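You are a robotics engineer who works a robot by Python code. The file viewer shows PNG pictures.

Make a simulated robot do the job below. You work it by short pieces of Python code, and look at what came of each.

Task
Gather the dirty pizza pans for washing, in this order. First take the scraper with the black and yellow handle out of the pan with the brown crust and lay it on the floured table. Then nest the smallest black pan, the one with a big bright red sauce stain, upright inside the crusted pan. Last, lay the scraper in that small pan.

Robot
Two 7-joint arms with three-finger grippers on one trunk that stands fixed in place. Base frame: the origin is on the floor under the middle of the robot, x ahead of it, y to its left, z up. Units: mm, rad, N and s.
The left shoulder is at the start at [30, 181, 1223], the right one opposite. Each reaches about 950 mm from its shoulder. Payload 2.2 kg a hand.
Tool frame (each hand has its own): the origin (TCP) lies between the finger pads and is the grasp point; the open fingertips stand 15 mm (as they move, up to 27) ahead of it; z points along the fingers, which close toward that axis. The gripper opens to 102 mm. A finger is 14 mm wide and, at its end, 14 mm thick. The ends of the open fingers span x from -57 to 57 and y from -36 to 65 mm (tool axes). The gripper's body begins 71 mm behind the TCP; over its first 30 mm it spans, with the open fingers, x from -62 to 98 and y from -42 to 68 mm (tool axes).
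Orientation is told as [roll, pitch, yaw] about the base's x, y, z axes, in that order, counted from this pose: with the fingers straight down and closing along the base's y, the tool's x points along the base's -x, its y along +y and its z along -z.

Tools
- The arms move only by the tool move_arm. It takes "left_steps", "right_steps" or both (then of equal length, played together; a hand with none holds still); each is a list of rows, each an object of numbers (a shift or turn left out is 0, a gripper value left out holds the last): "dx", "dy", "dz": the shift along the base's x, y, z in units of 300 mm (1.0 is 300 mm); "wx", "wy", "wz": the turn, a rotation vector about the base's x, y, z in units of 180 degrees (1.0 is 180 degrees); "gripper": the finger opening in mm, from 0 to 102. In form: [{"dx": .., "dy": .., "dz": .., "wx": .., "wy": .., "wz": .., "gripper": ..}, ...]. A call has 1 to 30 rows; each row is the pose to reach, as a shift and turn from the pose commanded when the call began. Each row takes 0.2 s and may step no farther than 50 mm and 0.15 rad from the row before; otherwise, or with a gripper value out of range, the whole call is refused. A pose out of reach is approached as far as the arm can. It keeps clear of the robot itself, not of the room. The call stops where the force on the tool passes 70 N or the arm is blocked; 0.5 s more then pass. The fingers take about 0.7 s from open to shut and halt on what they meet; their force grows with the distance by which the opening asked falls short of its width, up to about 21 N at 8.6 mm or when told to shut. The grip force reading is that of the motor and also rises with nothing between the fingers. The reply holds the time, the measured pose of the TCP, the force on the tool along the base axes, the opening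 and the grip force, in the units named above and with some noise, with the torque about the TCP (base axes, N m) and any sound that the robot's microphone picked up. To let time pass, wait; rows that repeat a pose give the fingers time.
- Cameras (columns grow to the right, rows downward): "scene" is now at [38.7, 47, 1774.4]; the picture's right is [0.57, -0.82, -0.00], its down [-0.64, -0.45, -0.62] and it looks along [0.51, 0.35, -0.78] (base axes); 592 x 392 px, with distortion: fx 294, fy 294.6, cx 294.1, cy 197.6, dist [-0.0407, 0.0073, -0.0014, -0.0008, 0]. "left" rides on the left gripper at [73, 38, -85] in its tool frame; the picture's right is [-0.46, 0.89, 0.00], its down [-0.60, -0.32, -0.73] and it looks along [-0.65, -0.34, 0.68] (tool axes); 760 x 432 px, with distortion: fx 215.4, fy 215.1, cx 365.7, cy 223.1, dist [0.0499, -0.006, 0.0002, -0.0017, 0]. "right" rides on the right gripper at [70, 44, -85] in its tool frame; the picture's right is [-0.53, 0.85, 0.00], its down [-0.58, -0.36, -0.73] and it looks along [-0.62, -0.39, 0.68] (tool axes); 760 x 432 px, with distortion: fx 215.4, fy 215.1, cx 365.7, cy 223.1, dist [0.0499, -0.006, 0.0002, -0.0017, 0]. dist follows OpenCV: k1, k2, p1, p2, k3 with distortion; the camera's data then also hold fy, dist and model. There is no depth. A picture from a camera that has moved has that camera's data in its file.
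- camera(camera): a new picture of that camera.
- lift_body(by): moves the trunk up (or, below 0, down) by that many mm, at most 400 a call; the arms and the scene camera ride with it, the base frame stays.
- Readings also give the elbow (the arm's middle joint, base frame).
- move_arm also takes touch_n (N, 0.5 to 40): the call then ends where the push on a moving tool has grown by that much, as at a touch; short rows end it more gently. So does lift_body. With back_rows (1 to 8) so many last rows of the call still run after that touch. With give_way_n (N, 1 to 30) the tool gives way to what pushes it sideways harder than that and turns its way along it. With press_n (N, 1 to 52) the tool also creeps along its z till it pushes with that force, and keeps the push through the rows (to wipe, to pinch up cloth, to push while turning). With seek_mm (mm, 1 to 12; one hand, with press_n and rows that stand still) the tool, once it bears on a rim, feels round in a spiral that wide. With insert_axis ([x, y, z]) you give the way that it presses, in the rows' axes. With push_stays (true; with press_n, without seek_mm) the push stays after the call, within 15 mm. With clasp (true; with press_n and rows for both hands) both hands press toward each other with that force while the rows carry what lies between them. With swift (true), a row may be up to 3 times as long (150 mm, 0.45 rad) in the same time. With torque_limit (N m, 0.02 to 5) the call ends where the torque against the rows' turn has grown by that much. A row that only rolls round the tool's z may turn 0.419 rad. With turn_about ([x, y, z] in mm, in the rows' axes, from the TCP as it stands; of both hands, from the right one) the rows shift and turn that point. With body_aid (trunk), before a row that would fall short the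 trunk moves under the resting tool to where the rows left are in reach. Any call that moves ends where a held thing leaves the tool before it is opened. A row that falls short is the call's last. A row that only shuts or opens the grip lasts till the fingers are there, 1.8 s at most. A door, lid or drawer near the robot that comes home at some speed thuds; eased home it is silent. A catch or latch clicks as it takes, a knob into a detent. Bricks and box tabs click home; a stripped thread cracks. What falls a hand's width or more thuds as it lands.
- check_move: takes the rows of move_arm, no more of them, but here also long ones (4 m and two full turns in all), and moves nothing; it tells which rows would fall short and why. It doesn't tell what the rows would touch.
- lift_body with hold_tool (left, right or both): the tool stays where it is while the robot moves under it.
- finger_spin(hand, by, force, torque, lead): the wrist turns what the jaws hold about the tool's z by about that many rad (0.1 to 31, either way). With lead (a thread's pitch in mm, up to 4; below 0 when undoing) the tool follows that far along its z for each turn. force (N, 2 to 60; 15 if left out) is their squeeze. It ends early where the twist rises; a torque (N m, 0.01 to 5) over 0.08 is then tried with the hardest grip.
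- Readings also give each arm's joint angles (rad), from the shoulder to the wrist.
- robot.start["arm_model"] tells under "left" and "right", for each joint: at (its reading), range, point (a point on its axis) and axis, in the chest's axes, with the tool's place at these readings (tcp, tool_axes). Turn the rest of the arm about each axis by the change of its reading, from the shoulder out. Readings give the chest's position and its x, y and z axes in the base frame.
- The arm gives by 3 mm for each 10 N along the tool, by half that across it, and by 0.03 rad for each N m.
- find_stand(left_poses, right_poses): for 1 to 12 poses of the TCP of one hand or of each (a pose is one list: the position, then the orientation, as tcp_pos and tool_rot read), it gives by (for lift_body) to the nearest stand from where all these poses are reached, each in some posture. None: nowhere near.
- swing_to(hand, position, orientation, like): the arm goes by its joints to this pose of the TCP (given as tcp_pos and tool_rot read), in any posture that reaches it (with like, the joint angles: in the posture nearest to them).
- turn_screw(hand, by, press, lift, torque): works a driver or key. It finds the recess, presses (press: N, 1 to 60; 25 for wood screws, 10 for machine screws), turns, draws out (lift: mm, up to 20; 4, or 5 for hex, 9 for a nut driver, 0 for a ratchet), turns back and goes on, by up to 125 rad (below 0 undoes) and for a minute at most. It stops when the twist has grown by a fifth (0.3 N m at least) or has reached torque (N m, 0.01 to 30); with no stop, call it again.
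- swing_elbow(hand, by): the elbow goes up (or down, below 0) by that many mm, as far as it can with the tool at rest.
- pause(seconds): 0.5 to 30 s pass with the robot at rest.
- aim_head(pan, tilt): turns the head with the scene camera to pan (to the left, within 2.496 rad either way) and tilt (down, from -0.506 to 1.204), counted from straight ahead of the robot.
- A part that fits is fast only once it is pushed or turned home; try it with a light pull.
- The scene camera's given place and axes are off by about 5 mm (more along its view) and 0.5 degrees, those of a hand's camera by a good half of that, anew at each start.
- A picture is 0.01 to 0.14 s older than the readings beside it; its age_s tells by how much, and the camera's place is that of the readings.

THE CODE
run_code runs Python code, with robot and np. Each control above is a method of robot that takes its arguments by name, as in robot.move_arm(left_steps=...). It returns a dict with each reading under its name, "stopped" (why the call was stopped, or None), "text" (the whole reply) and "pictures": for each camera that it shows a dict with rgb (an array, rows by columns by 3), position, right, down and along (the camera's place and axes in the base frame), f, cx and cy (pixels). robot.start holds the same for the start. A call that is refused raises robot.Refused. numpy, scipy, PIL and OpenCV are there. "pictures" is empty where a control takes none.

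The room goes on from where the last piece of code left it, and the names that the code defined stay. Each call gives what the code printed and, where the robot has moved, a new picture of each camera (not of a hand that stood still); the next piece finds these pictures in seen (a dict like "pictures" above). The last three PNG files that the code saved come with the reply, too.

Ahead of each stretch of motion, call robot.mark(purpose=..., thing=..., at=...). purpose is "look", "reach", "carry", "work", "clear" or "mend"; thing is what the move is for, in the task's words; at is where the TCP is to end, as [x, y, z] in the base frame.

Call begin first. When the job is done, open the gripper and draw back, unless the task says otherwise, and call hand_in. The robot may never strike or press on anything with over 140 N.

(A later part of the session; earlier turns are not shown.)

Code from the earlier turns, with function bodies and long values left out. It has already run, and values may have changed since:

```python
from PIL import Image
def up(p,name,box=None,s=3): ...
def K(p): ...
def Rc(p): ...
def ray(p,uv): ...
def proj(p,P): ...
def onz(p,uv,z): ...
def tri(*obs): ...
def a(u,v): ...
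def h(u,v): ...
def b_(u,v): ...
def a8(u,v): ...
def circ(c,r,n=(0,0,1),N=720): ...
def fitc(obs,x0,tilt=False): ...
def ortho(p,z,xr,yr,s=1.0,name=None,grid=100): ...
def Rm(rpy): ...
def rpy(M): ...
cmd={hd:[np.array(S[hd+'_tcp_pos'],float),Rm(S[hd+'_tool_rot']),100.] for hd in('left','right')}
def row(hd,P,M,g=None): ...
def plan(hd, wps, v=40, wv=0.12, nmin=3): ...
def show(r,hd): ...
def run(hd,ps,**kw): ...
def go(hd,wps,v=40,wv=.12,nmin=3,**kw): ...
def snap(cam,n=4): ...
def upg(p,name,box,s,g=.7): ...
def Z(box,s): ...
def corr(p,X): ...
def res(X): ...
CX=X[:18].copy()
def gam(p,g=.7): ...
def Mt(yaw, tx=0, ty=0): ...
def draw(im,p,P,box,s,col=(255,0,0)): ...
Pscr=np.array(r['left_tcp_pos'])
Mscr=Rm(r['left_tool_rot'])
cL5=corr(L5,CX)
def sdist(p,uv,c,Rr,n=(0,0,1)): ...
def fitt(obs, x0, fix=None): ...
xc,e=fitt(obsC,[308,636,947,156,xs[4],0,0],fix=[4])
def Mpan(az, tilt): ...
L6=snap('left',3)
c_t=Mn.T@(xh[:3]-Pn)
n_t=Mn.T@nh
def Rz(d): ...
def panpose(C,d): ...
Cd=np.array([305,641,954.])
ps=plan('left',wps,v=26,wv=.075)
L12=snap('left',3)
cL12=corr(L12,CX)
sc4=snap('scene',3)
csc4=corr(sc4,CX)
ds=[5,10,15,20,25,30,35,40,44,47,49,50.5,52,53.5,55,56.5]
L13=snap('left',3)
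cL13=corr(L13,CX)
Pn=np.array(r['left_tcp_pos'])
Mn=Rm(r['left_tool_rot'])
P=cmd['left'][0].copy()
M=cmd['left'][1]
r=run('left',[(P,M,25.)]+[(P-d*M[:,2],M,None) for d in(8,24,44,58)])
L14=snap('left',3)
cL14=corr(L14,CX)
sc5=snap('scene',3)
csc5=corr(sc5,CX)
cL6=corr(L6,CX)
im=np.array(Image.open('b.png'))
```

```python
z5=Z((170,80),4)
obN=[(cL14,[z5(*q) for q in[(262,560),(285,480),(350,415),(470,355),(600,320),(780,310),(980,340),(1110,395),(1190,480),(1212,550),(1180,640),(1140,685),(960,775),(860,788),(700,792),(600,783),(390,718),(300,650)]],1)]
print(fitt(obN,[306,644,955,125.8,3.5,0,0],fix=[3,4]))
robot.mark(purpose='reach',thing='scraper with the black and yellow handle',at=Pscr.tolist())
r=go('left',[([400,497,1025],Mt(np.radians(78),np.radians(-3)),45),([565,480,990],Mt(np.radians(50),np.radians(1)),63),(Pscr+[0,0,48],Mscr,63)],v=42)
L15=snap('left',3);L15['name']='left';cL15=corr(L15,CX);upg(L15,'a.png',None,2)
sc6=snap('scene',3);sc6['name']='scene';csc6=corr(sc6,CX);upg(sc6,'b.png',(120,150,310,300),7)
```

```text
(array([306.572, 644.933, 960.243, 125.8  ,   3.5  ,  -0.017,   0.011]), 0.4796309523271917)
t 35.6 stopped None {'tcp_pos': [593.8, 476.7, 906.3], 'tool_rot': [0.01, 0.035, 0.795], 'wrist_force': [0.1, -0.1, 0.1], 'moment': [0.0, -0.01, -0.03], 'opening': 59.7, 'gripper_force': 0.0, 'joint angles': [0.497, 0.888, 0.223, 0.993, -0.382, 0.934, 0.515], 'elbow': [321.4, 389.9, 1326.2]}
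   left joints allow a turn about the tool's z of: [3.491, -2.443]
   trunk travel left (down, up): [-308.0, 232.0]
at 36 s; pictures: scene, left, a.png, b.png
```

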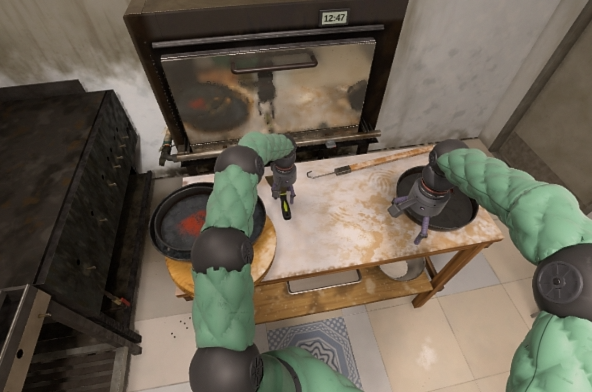

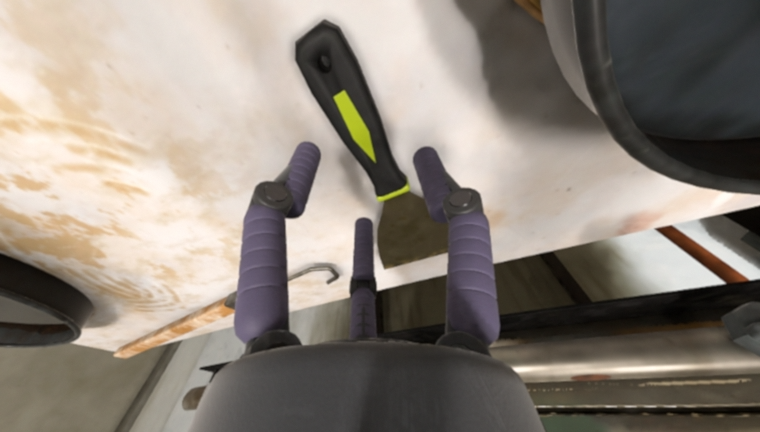

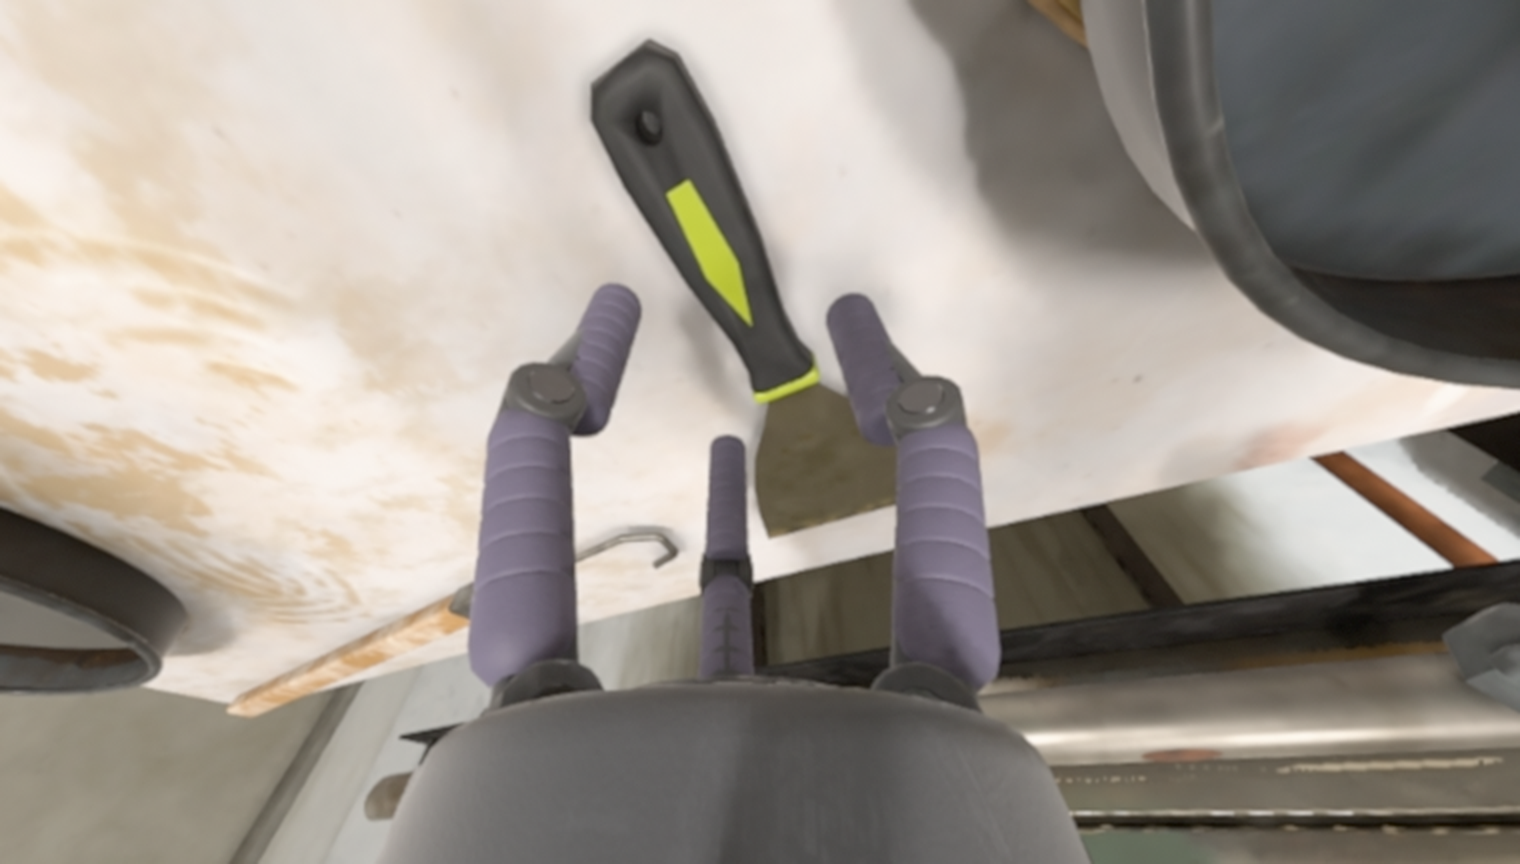

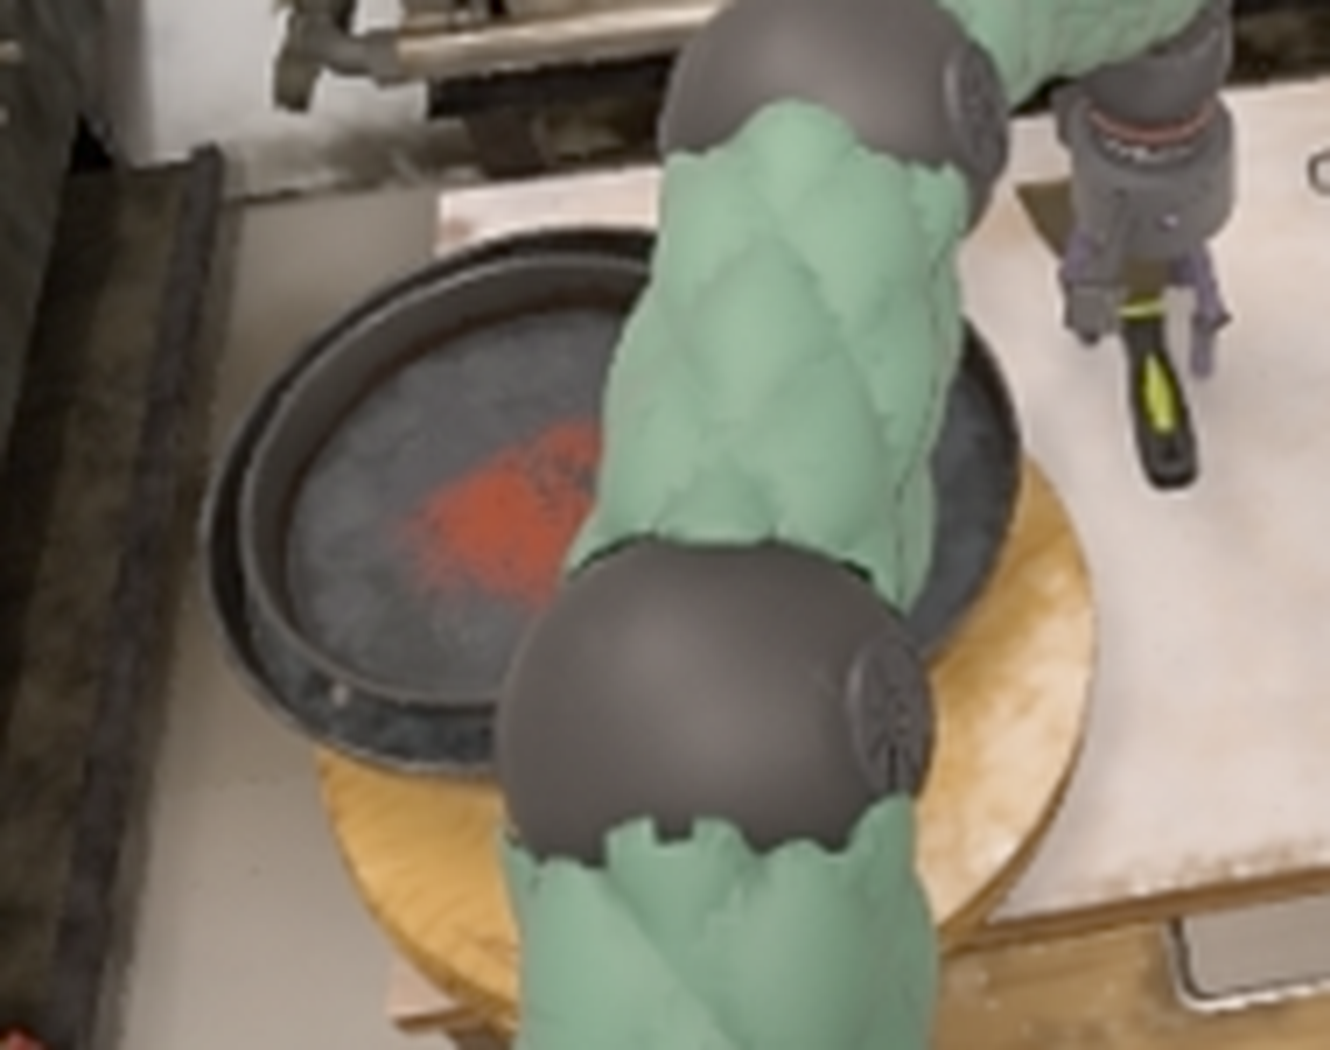

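```python
for k,uv in(('ytip',(752,325)),('yA',(667,194)),('yB',(691,180))):print(k,onz(cL15,h(*uv),857).round(1))
Pg3=Pscr+[1.5,-.5,.5]
r=run('left',plan('left',[(Pg3,Mscr,None)],v=20)+[(Pg3,Mscr,20.)])
L16=snap('left',3);L16['name']='left';cL16=corr(L16,CX);upg(L16,'a.png',(240,10,540,320),4)
```

```text
ytip [592.3 483.5 857. ]
yA [561.3 446.1 857. ]
yB [555.8 451.8 857. ]
t 38.1 stopped None {'tcp_pos': [597.0, 476.4, 859.9], 'tool_rot': [0.006, 0.032, 0.79], 'wrist_force': [1.0, 0.0, 0.8], 'moment': [-0.14, 0.1, 0.08], 'opening': 43.0, 'gripper_force': 21.0, 'joint angles': [0.518, 0.981, 0.229, 0.935, -0.393, 0.887, 0.508], 'elbow': [328.4, 384.9, 1293.2]}
   left joints allow a turn about the tool's z of: [3.491, -2.443]
   trunk travel left (down, up): [-308.0, 232.0]
at 38 s; pictures: scene, left, a.png
```

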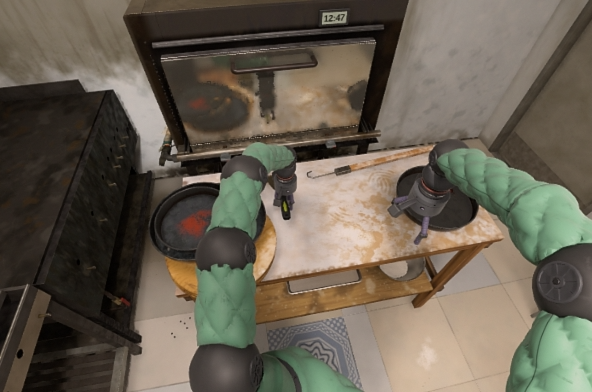

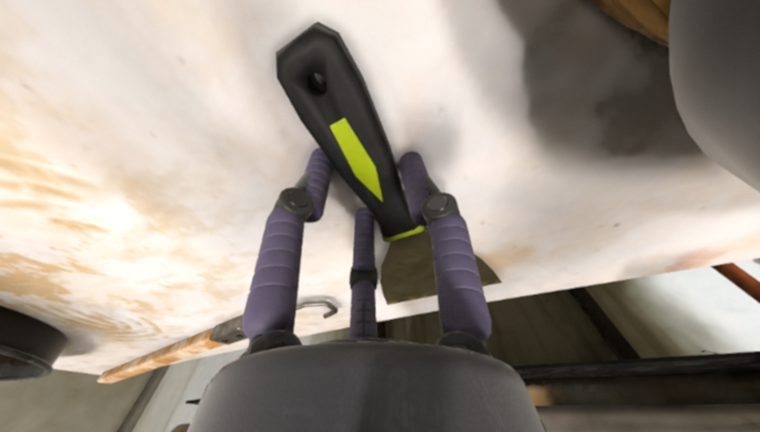

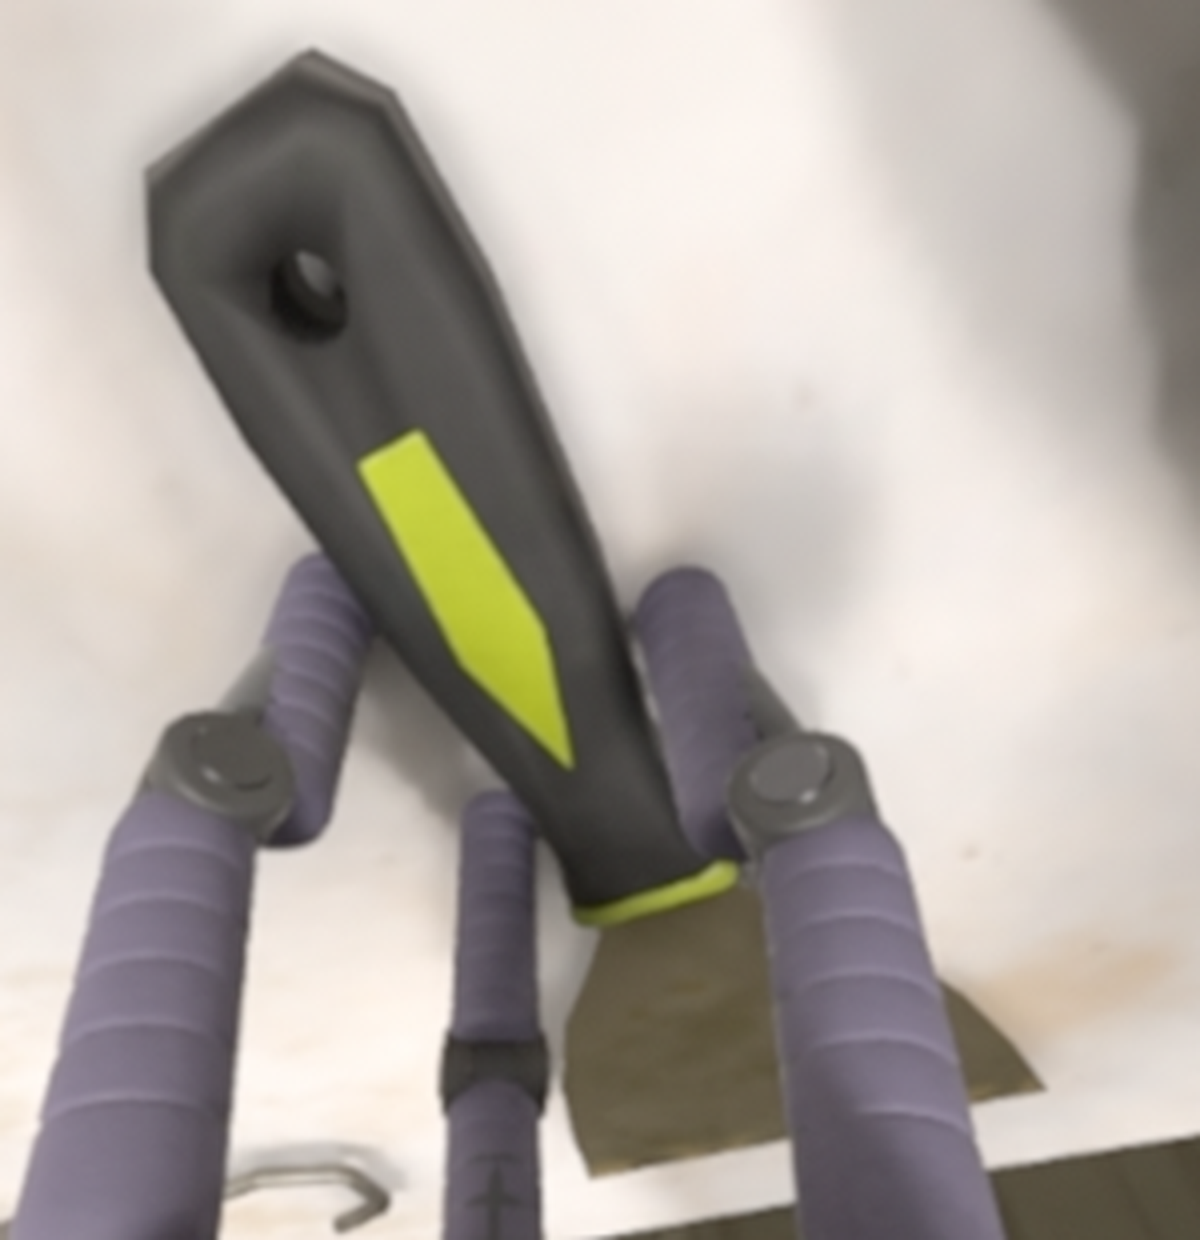

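```python
z6=Z((240,10),4);z7=Z((120,150),7)
Pn=np.array(r['left_tcp_pos']);Mn=Rm(r['left_tool_rot'])
for z in(830,834,838,842):
    A=onz(cL16,z6(590,1178),z);Bq=onz(cL16,z6(1045,1088),z);print(z,((A-Pn)@Mn).round(1),((Bq-Pn)@Mn).round(1),np.linalg.norm(A-Bq).round(1))
print(tri((cL16,z6(590,1178)),(csc5,z7(1205,163))),tri((cL16,z6(1045,1088)),(csc5,z7(1016,186))),tri((cL15,h(769,537)),(csc5,z7(1205,163))))
for k,uv,w in(('ytip',(752,325),(572,770)),('yA',(667,194),(358,465)),('yB',(691,180),(420,430)),('end',(650,38),(313,48)),('end2',(592,85),(147,172))):
    Q,e=tri((cL15,h(*uv)),(cL16,z6(*w)));print(k,Q,e,((Q-Pn)@Mn).round(1))
```

```text
830 [-177.9  -63.4   23.8] [-177.5   66.6   24.6] 130.0
834 [-169.5  -60.    20.1] [-169.1   65.6   20.9] 125.6
838 [-161.1  -56.7   16.4] [-160.7   64.6   17.2] 121.3
842 [-152.7  -53.3   12.7] [-152.3   63.7   13.4] 117.0
(array([737.9, 545.9, 844.1]), [0.6, 0.6]) (array([660.4, 632.7, 839.9]), [0.8, 0.8]) (array([740.4, 549.1, 840.9]), [0.7, 0.7])
ytip [595.6 484.7 850.9] [0.1, 0.1] [-5.2  6.8  8.9]
yA [566.2 445.4 841.1] [0.1, 0.1] [43.1 -0.1 20.2]
yB [560.3 451.7 839.7] [0.1, 0.1] [42.7  8.6 21.6]
end [537.9 426.9 784.2] [0.4, 0.4] [74.3  6.7 78.2]
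end2 [549.2 417.4 827.3] [0.7, 0.7] [74.5 -7.8 35. ]
at 38 s; pictures: none, as the robot has not moved
```

```python
yaw=np.radians(53);Mf=Mt(yaw,np.radians(14.5));Mh=Mt(yaw)
Cn=np.array([306.5,644.7,0]);Pf=Cn+70*Mh[:,0]-5.5*Mh[:,1];Pf[2]=979.5;print(Pf)
ps=plan('left',[([594,478,930],Mscr,None),([545,492,1020],Mt(np.radians(46),np.radians(3)),None),([420,535,1050],Mt(np.radians(49),np.radians(7)),None),([295,577,1040],Mt(np.radians(52.5),np.radians(13)),None),(Pf+[0,0,20],Mf,None)],v=38)
for p in ps:print(p[0].round(),(p[0]+p[1]@[-158,5,16]).round())
ck=robot.check_move(left_steps=[row('left',*p) for p in ps]);print(len(ps),ck['text'])
if 'every row' in ck['text']:
    robot.mark(purpose='carry',thing='scraper with the black and yellow handle',at=Pf.tolist())
    r=run('left',ps)
    L17=snap('left',3);L17['name']='left';cL17=corr(L17,CX);upg(L17,'a.png',(110,0,610,340),3)
    Pn=np.array(r['left_tcp_pos']);Mn=Rm(r['left_tool_rot'])
    im=np.array(Image.open('a.png'));draw(im,cL17,circ([306.5,644.7,958],125.8),(110,0),3)
    E=Pn+np.array([[-158,-56,16],[-158,65,16]])@Mn.T;print(E);draw(im,cL17,E,(110,0),3,(0,255,0));E[:,2]=924;draw(im,cL17,E,(110,0),3,(0,255,255));Image.fromarray(im).save('a.png')
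```

```text
[268.765 585.486 979.5  ]
[597. 477. 872.] [705. 592. 852.]
[596. 477. 897.] [704. 592. 877.]
[594. 478. 934.] [701. 593. 914.]
[581. 482. 972.] [689. 597. 952.]
[ 560.  488. 1007.] [666. 604. 984.]
[ 535.  495. 1025.] [ 640.  612. 1000.]
[ 503.  506. 1037.] [ 606.  624. 1009.]
[ 466.  519. 1046.] [ 566.  638. 1015.]
[ 428.  532. 1050.] [ 526.  652. 1015.]
[ 390.  545. 1050.] [ 486.  666. 1011.]
[ 351.  558. 1048.] [ 444.  680. 1004.]
[ 315.  570. 1044.] [405. 693. 995.]
[ 288.  579. 1036.] [375. 702. 983.]
[ 274.  584. 1013.] [361. 706. 959.]
[ 269.  585. 1000.] [354. 707. 944.]
15 every row is in reach
t 41.7 stopped None {'tcp_pos': [266.9, 586.9, 999.9], 'tool_rot': [0.01, 0.261, 0.928], 'wrist_force': [-0.3, -0.4, -1.7], 'moment': [-0.02, -0.04, -0.02], 'opening': 43.0, 'gripper_force': 20.6, 'joint angles': [0.998, 0.281, 0.33, 1.536, -0.26, 0.974, 0.101], 'elbow': [135.0, 436.4, 1459.3]}
   left joints allow a turn about the tool's z of: [2.967, -2.793]
   trunk travel left (down, up): [-308.0, 232.0]
[[400.535 672.193 943.13 ]
 [303.876 744.971 944.299]]
at 42 s; pictures: scene, left, a.png
```

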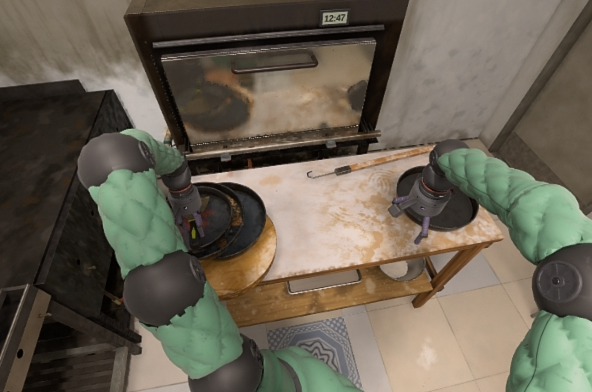

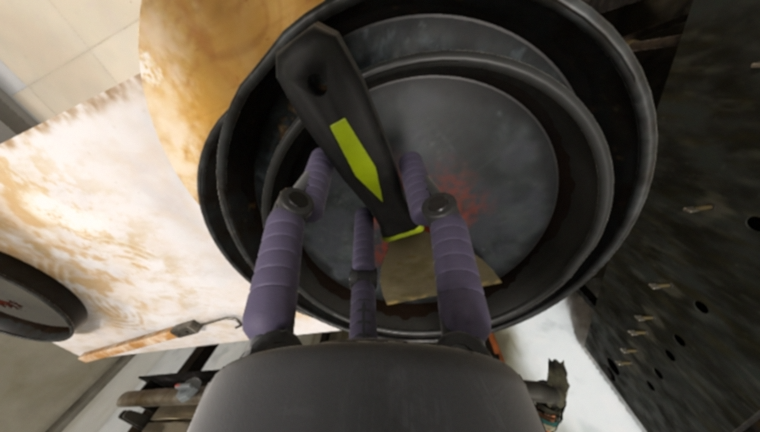

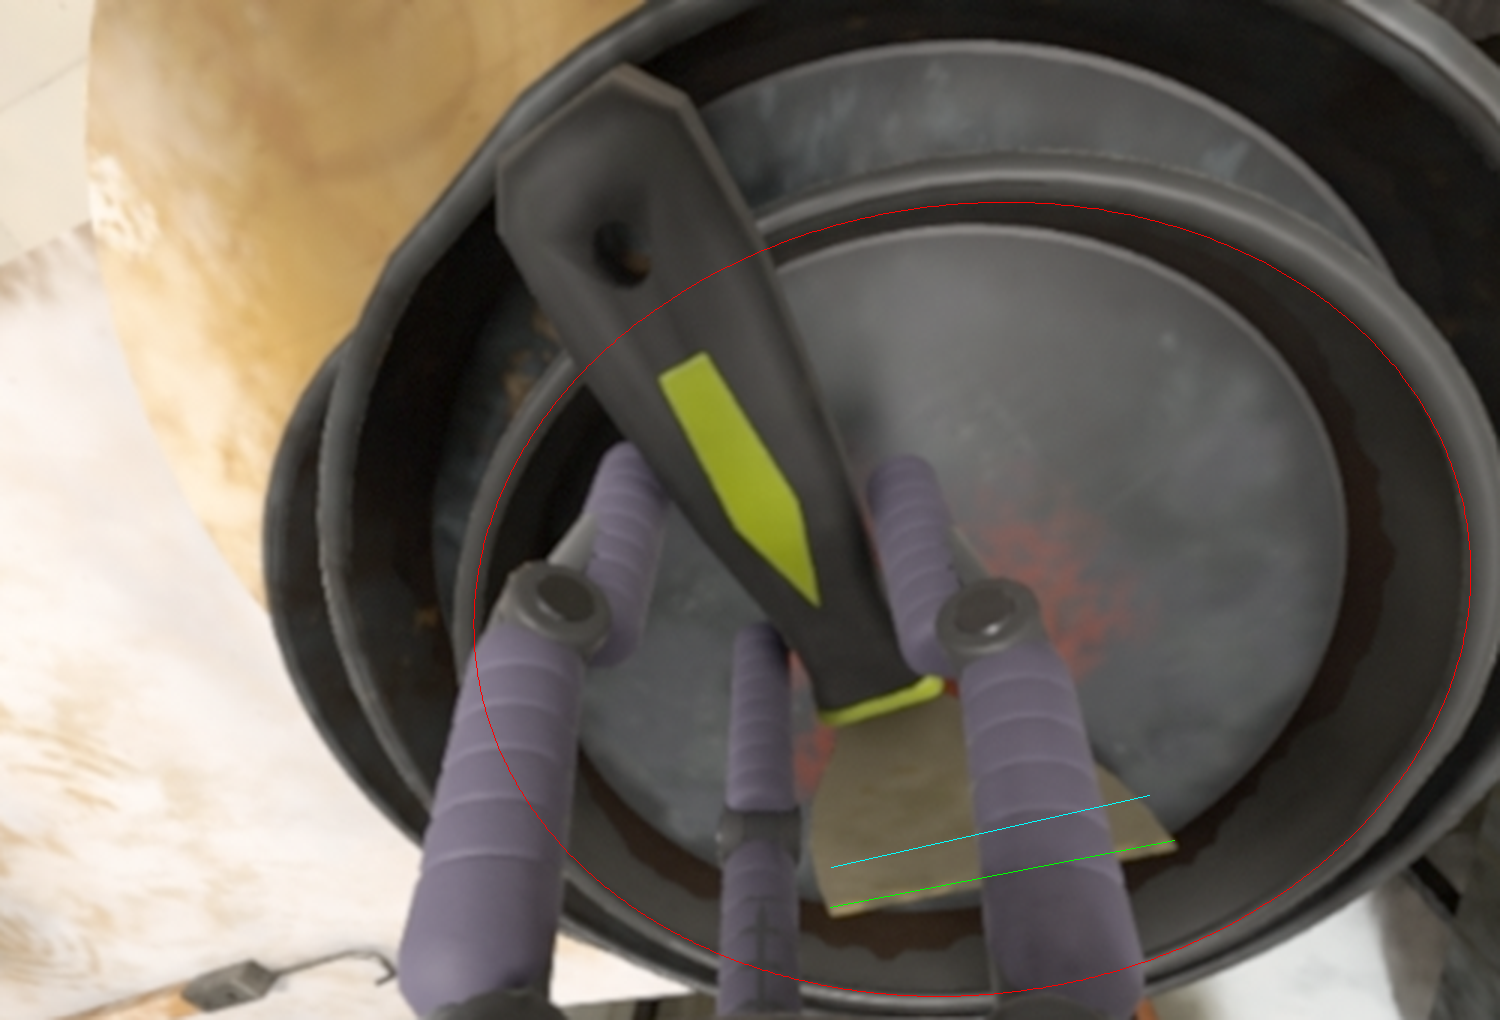

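```python
P=cmd['left'][0].copy();M=cmd['left'][1]
r=run('left',[(P-[0,0,d],M,None) for d in(4,8,11,13,14.5,16,17.5,19,20.5,22,23.5)],touch_n=2.5)
L18=snap('left',3);L18['name']='left';cL18=corr(L18,CX);upg(L18,'a.png',(130,0,650,350),3)
```

```text
t 44.1 stopped stopped in row 10 (left hand): the force on the tool changed by as much as was asked; the commanded pose now lies on the row's line, as far along as the tool got {'tcp_pos': [267.5, 587.4, 982.0], 'tool_rot': [0.009, 0.259, 0.928], 'wrist_force': [-0.2, 1.1, -0.5], 'moment': [-0.01, -0.03, 0.04], 'opening': 43.0, 'gripper_force': 20.7, 'joint angles': [1.007, 0.307, 0.346, 1.529, -0.265, 0.937, 0.103], 'elbow': [138.9, 445.3, 1454.3]}
   left joints allow a turn about the tool's z of: [2.967, -2.793]
   trunk travel left (down, up): [-308.0, 232.0]
   stopped in row 10 (left hand): the force on the tool changed by as much as was asked; the commanded pose now lies on the row's line, as far along as the tool got
at 44 s; pictures: scene, left, a.png
```

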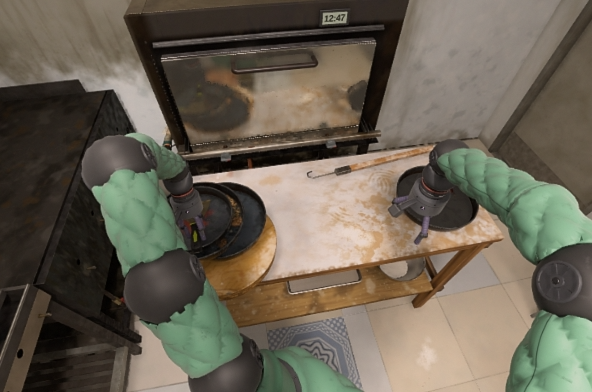

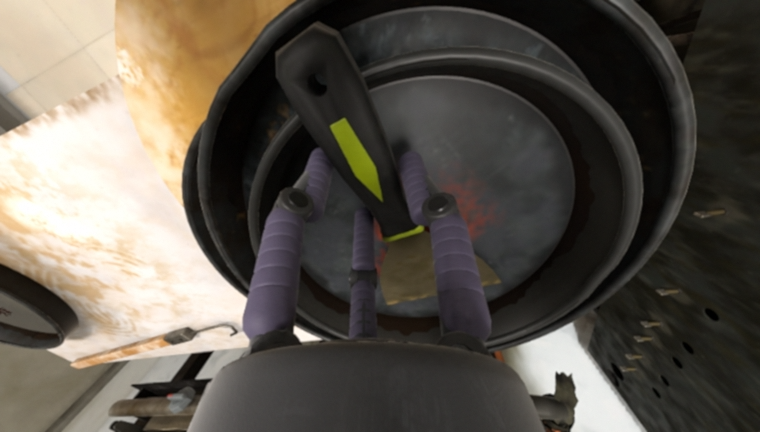

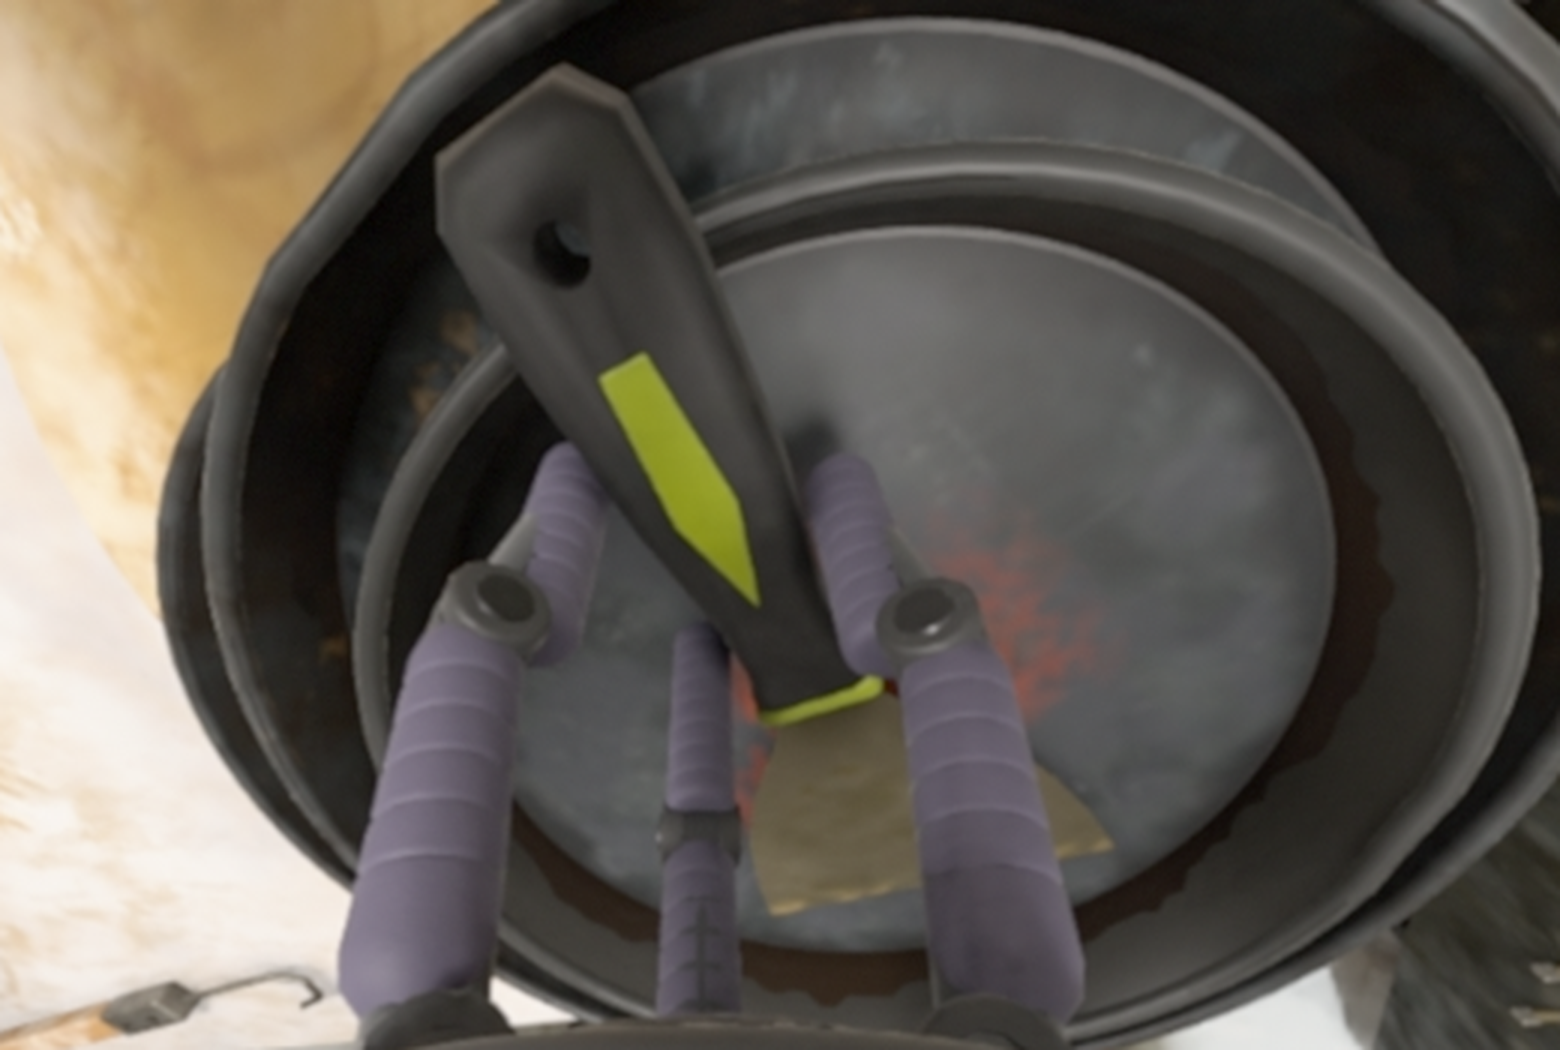

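```python
P=cmd['left'][0].copy();M=cmd['left'][1];Pe=np.array([262,560,1135.])
robot.mark(purpose='clear',thing='scraper with the black and yellow handle',at=Pe.tolist())
cmd['left'][2]=60.
ps=plan('left',[(P-45*M[:,2],M,None),(Pe,Mt(yaw,np.radians(8)),None)],v=30)
ps=[(P,M,60.)]+[(p,m,100. if p[2]>1035 else None) for p,m,g in ps]
r=run('left',ps)
L19=snap('left',3);L19['name']='left';cL19=corr(L19,CX);upg(L19,'a.png',(210,20,550,320),4)
sc7=snap('scene',3);sc7['name']='scene';csc7=corr(sc7,CX);upg(sc7,'b.png',(120,120,520,320),4)
im=np.array(Image.open('b.png'));draw(im,csc7,circ(xc[:3],xc[3]),(120,120),4);Image.fromarray(im).save('b.png')
```

```text
t 46.8 stopped None {'tcp_pos': [260.9, 558.6, 1136.3], 'tool_rot': [0.002, 0.143, 0.927], 'wrist_force': [0.1, 0.3, 0.5], 'moment': [0.02, 0.01, -0.04], 'opening': 98.1, 'gripper_force': 0.0, 'joint angles': [0.923, -0.031, 0.274, 1.698, -0.243, 1.073, 0.119], 'elbow': [75.3, 362.3, 1542.3]}
   left joints allow a turn about the tool's z of: [3.142, -2.793]
   trunk travel left (down, up): [-308.0, 232.0]
at 47 s; pictures: scene, left, a.png, b.png
```

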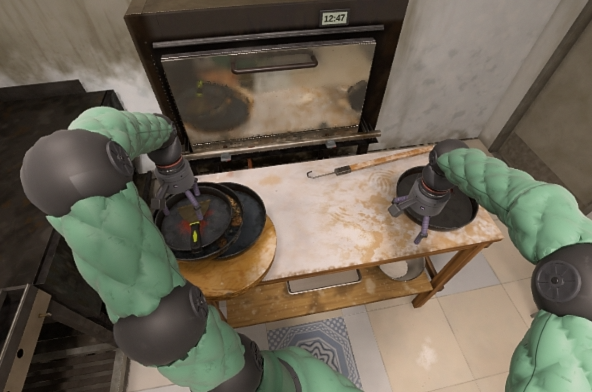

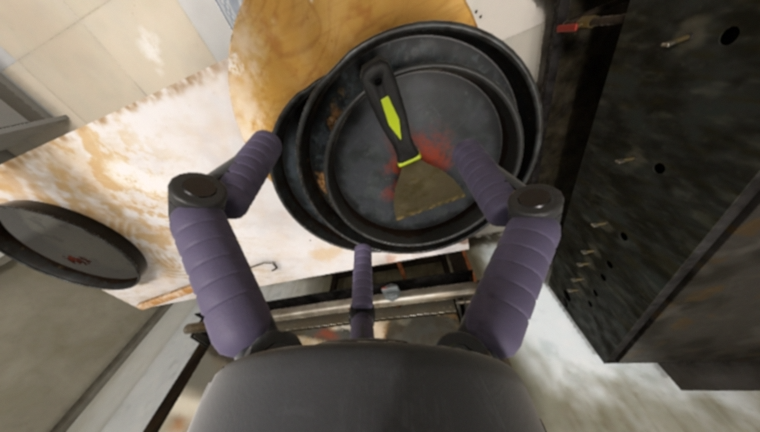

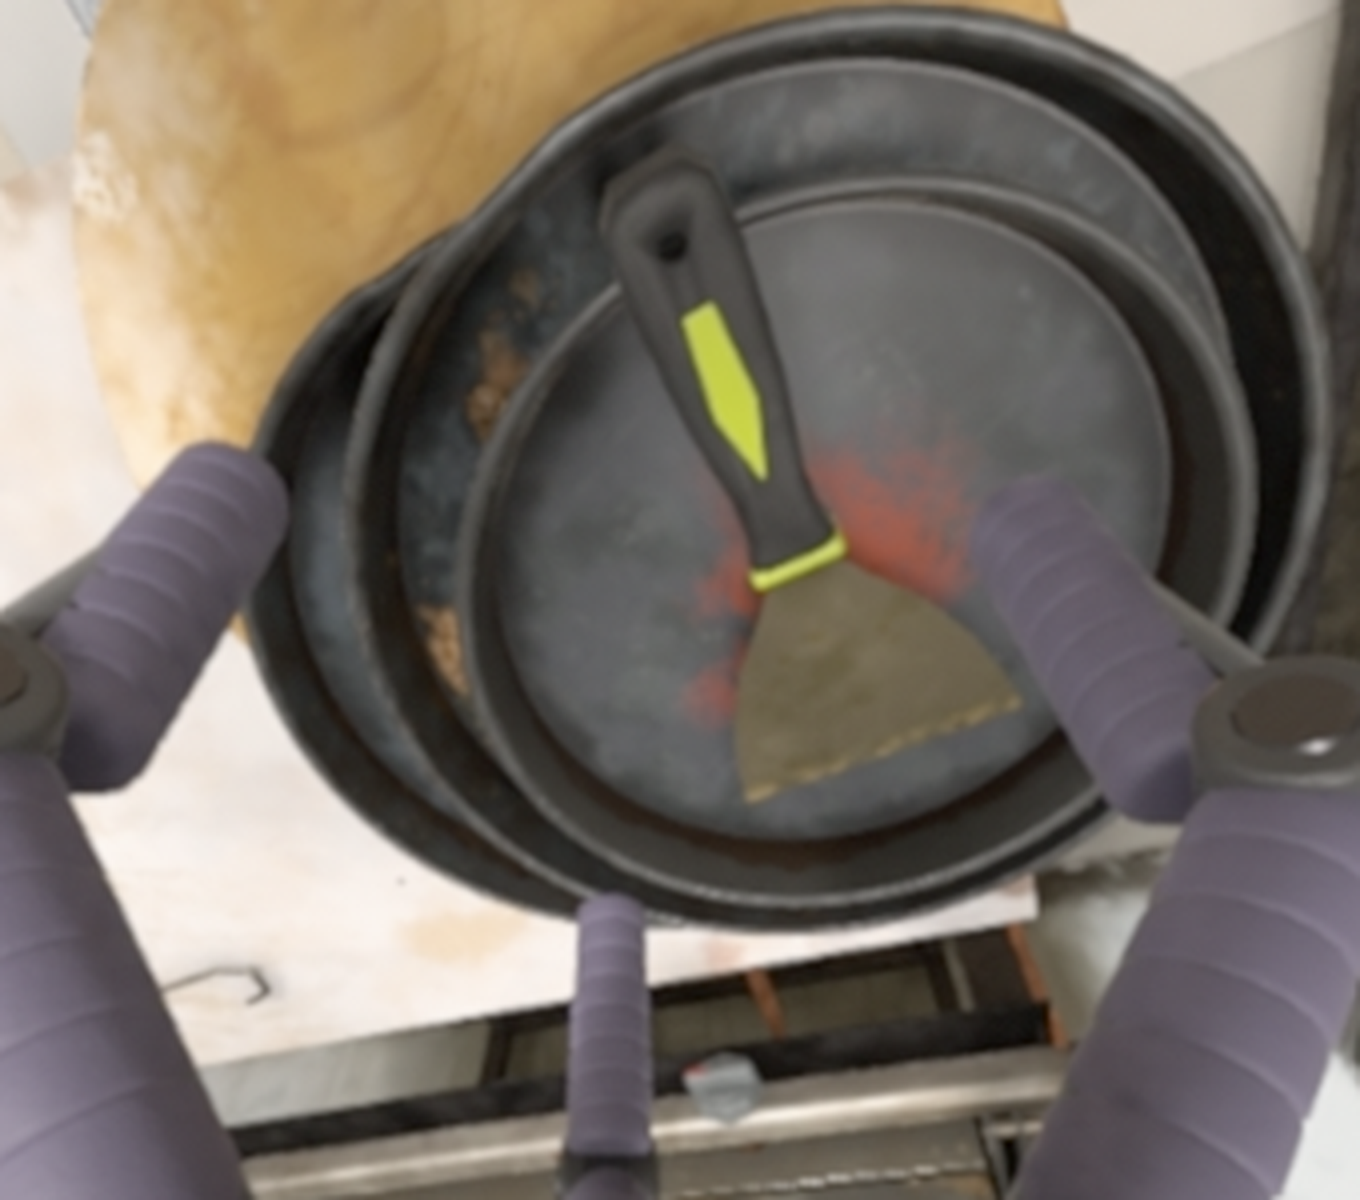

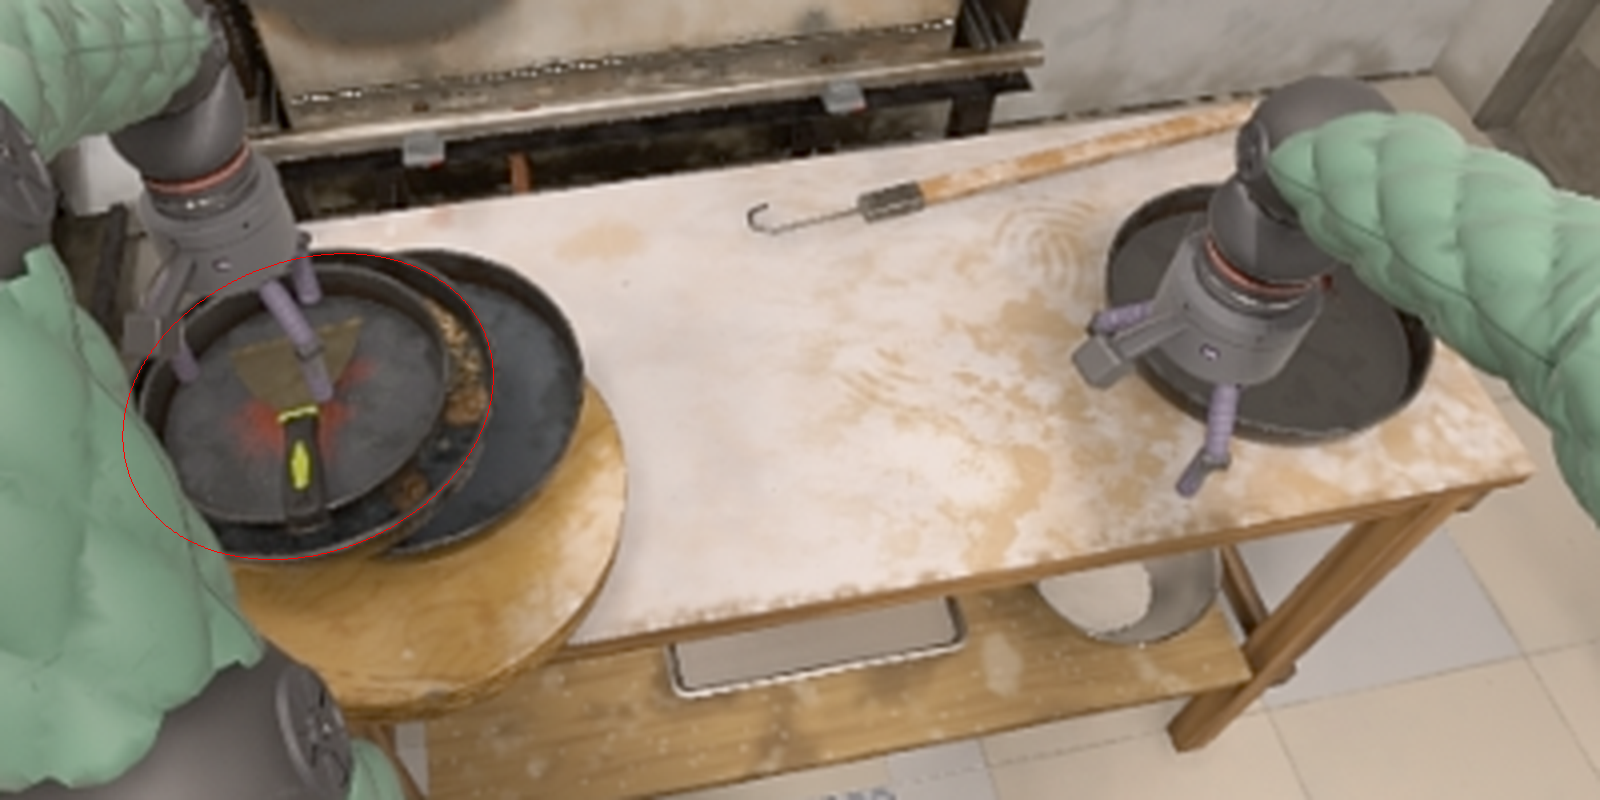

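Request:
hand_in()

```text
Handed in.
```

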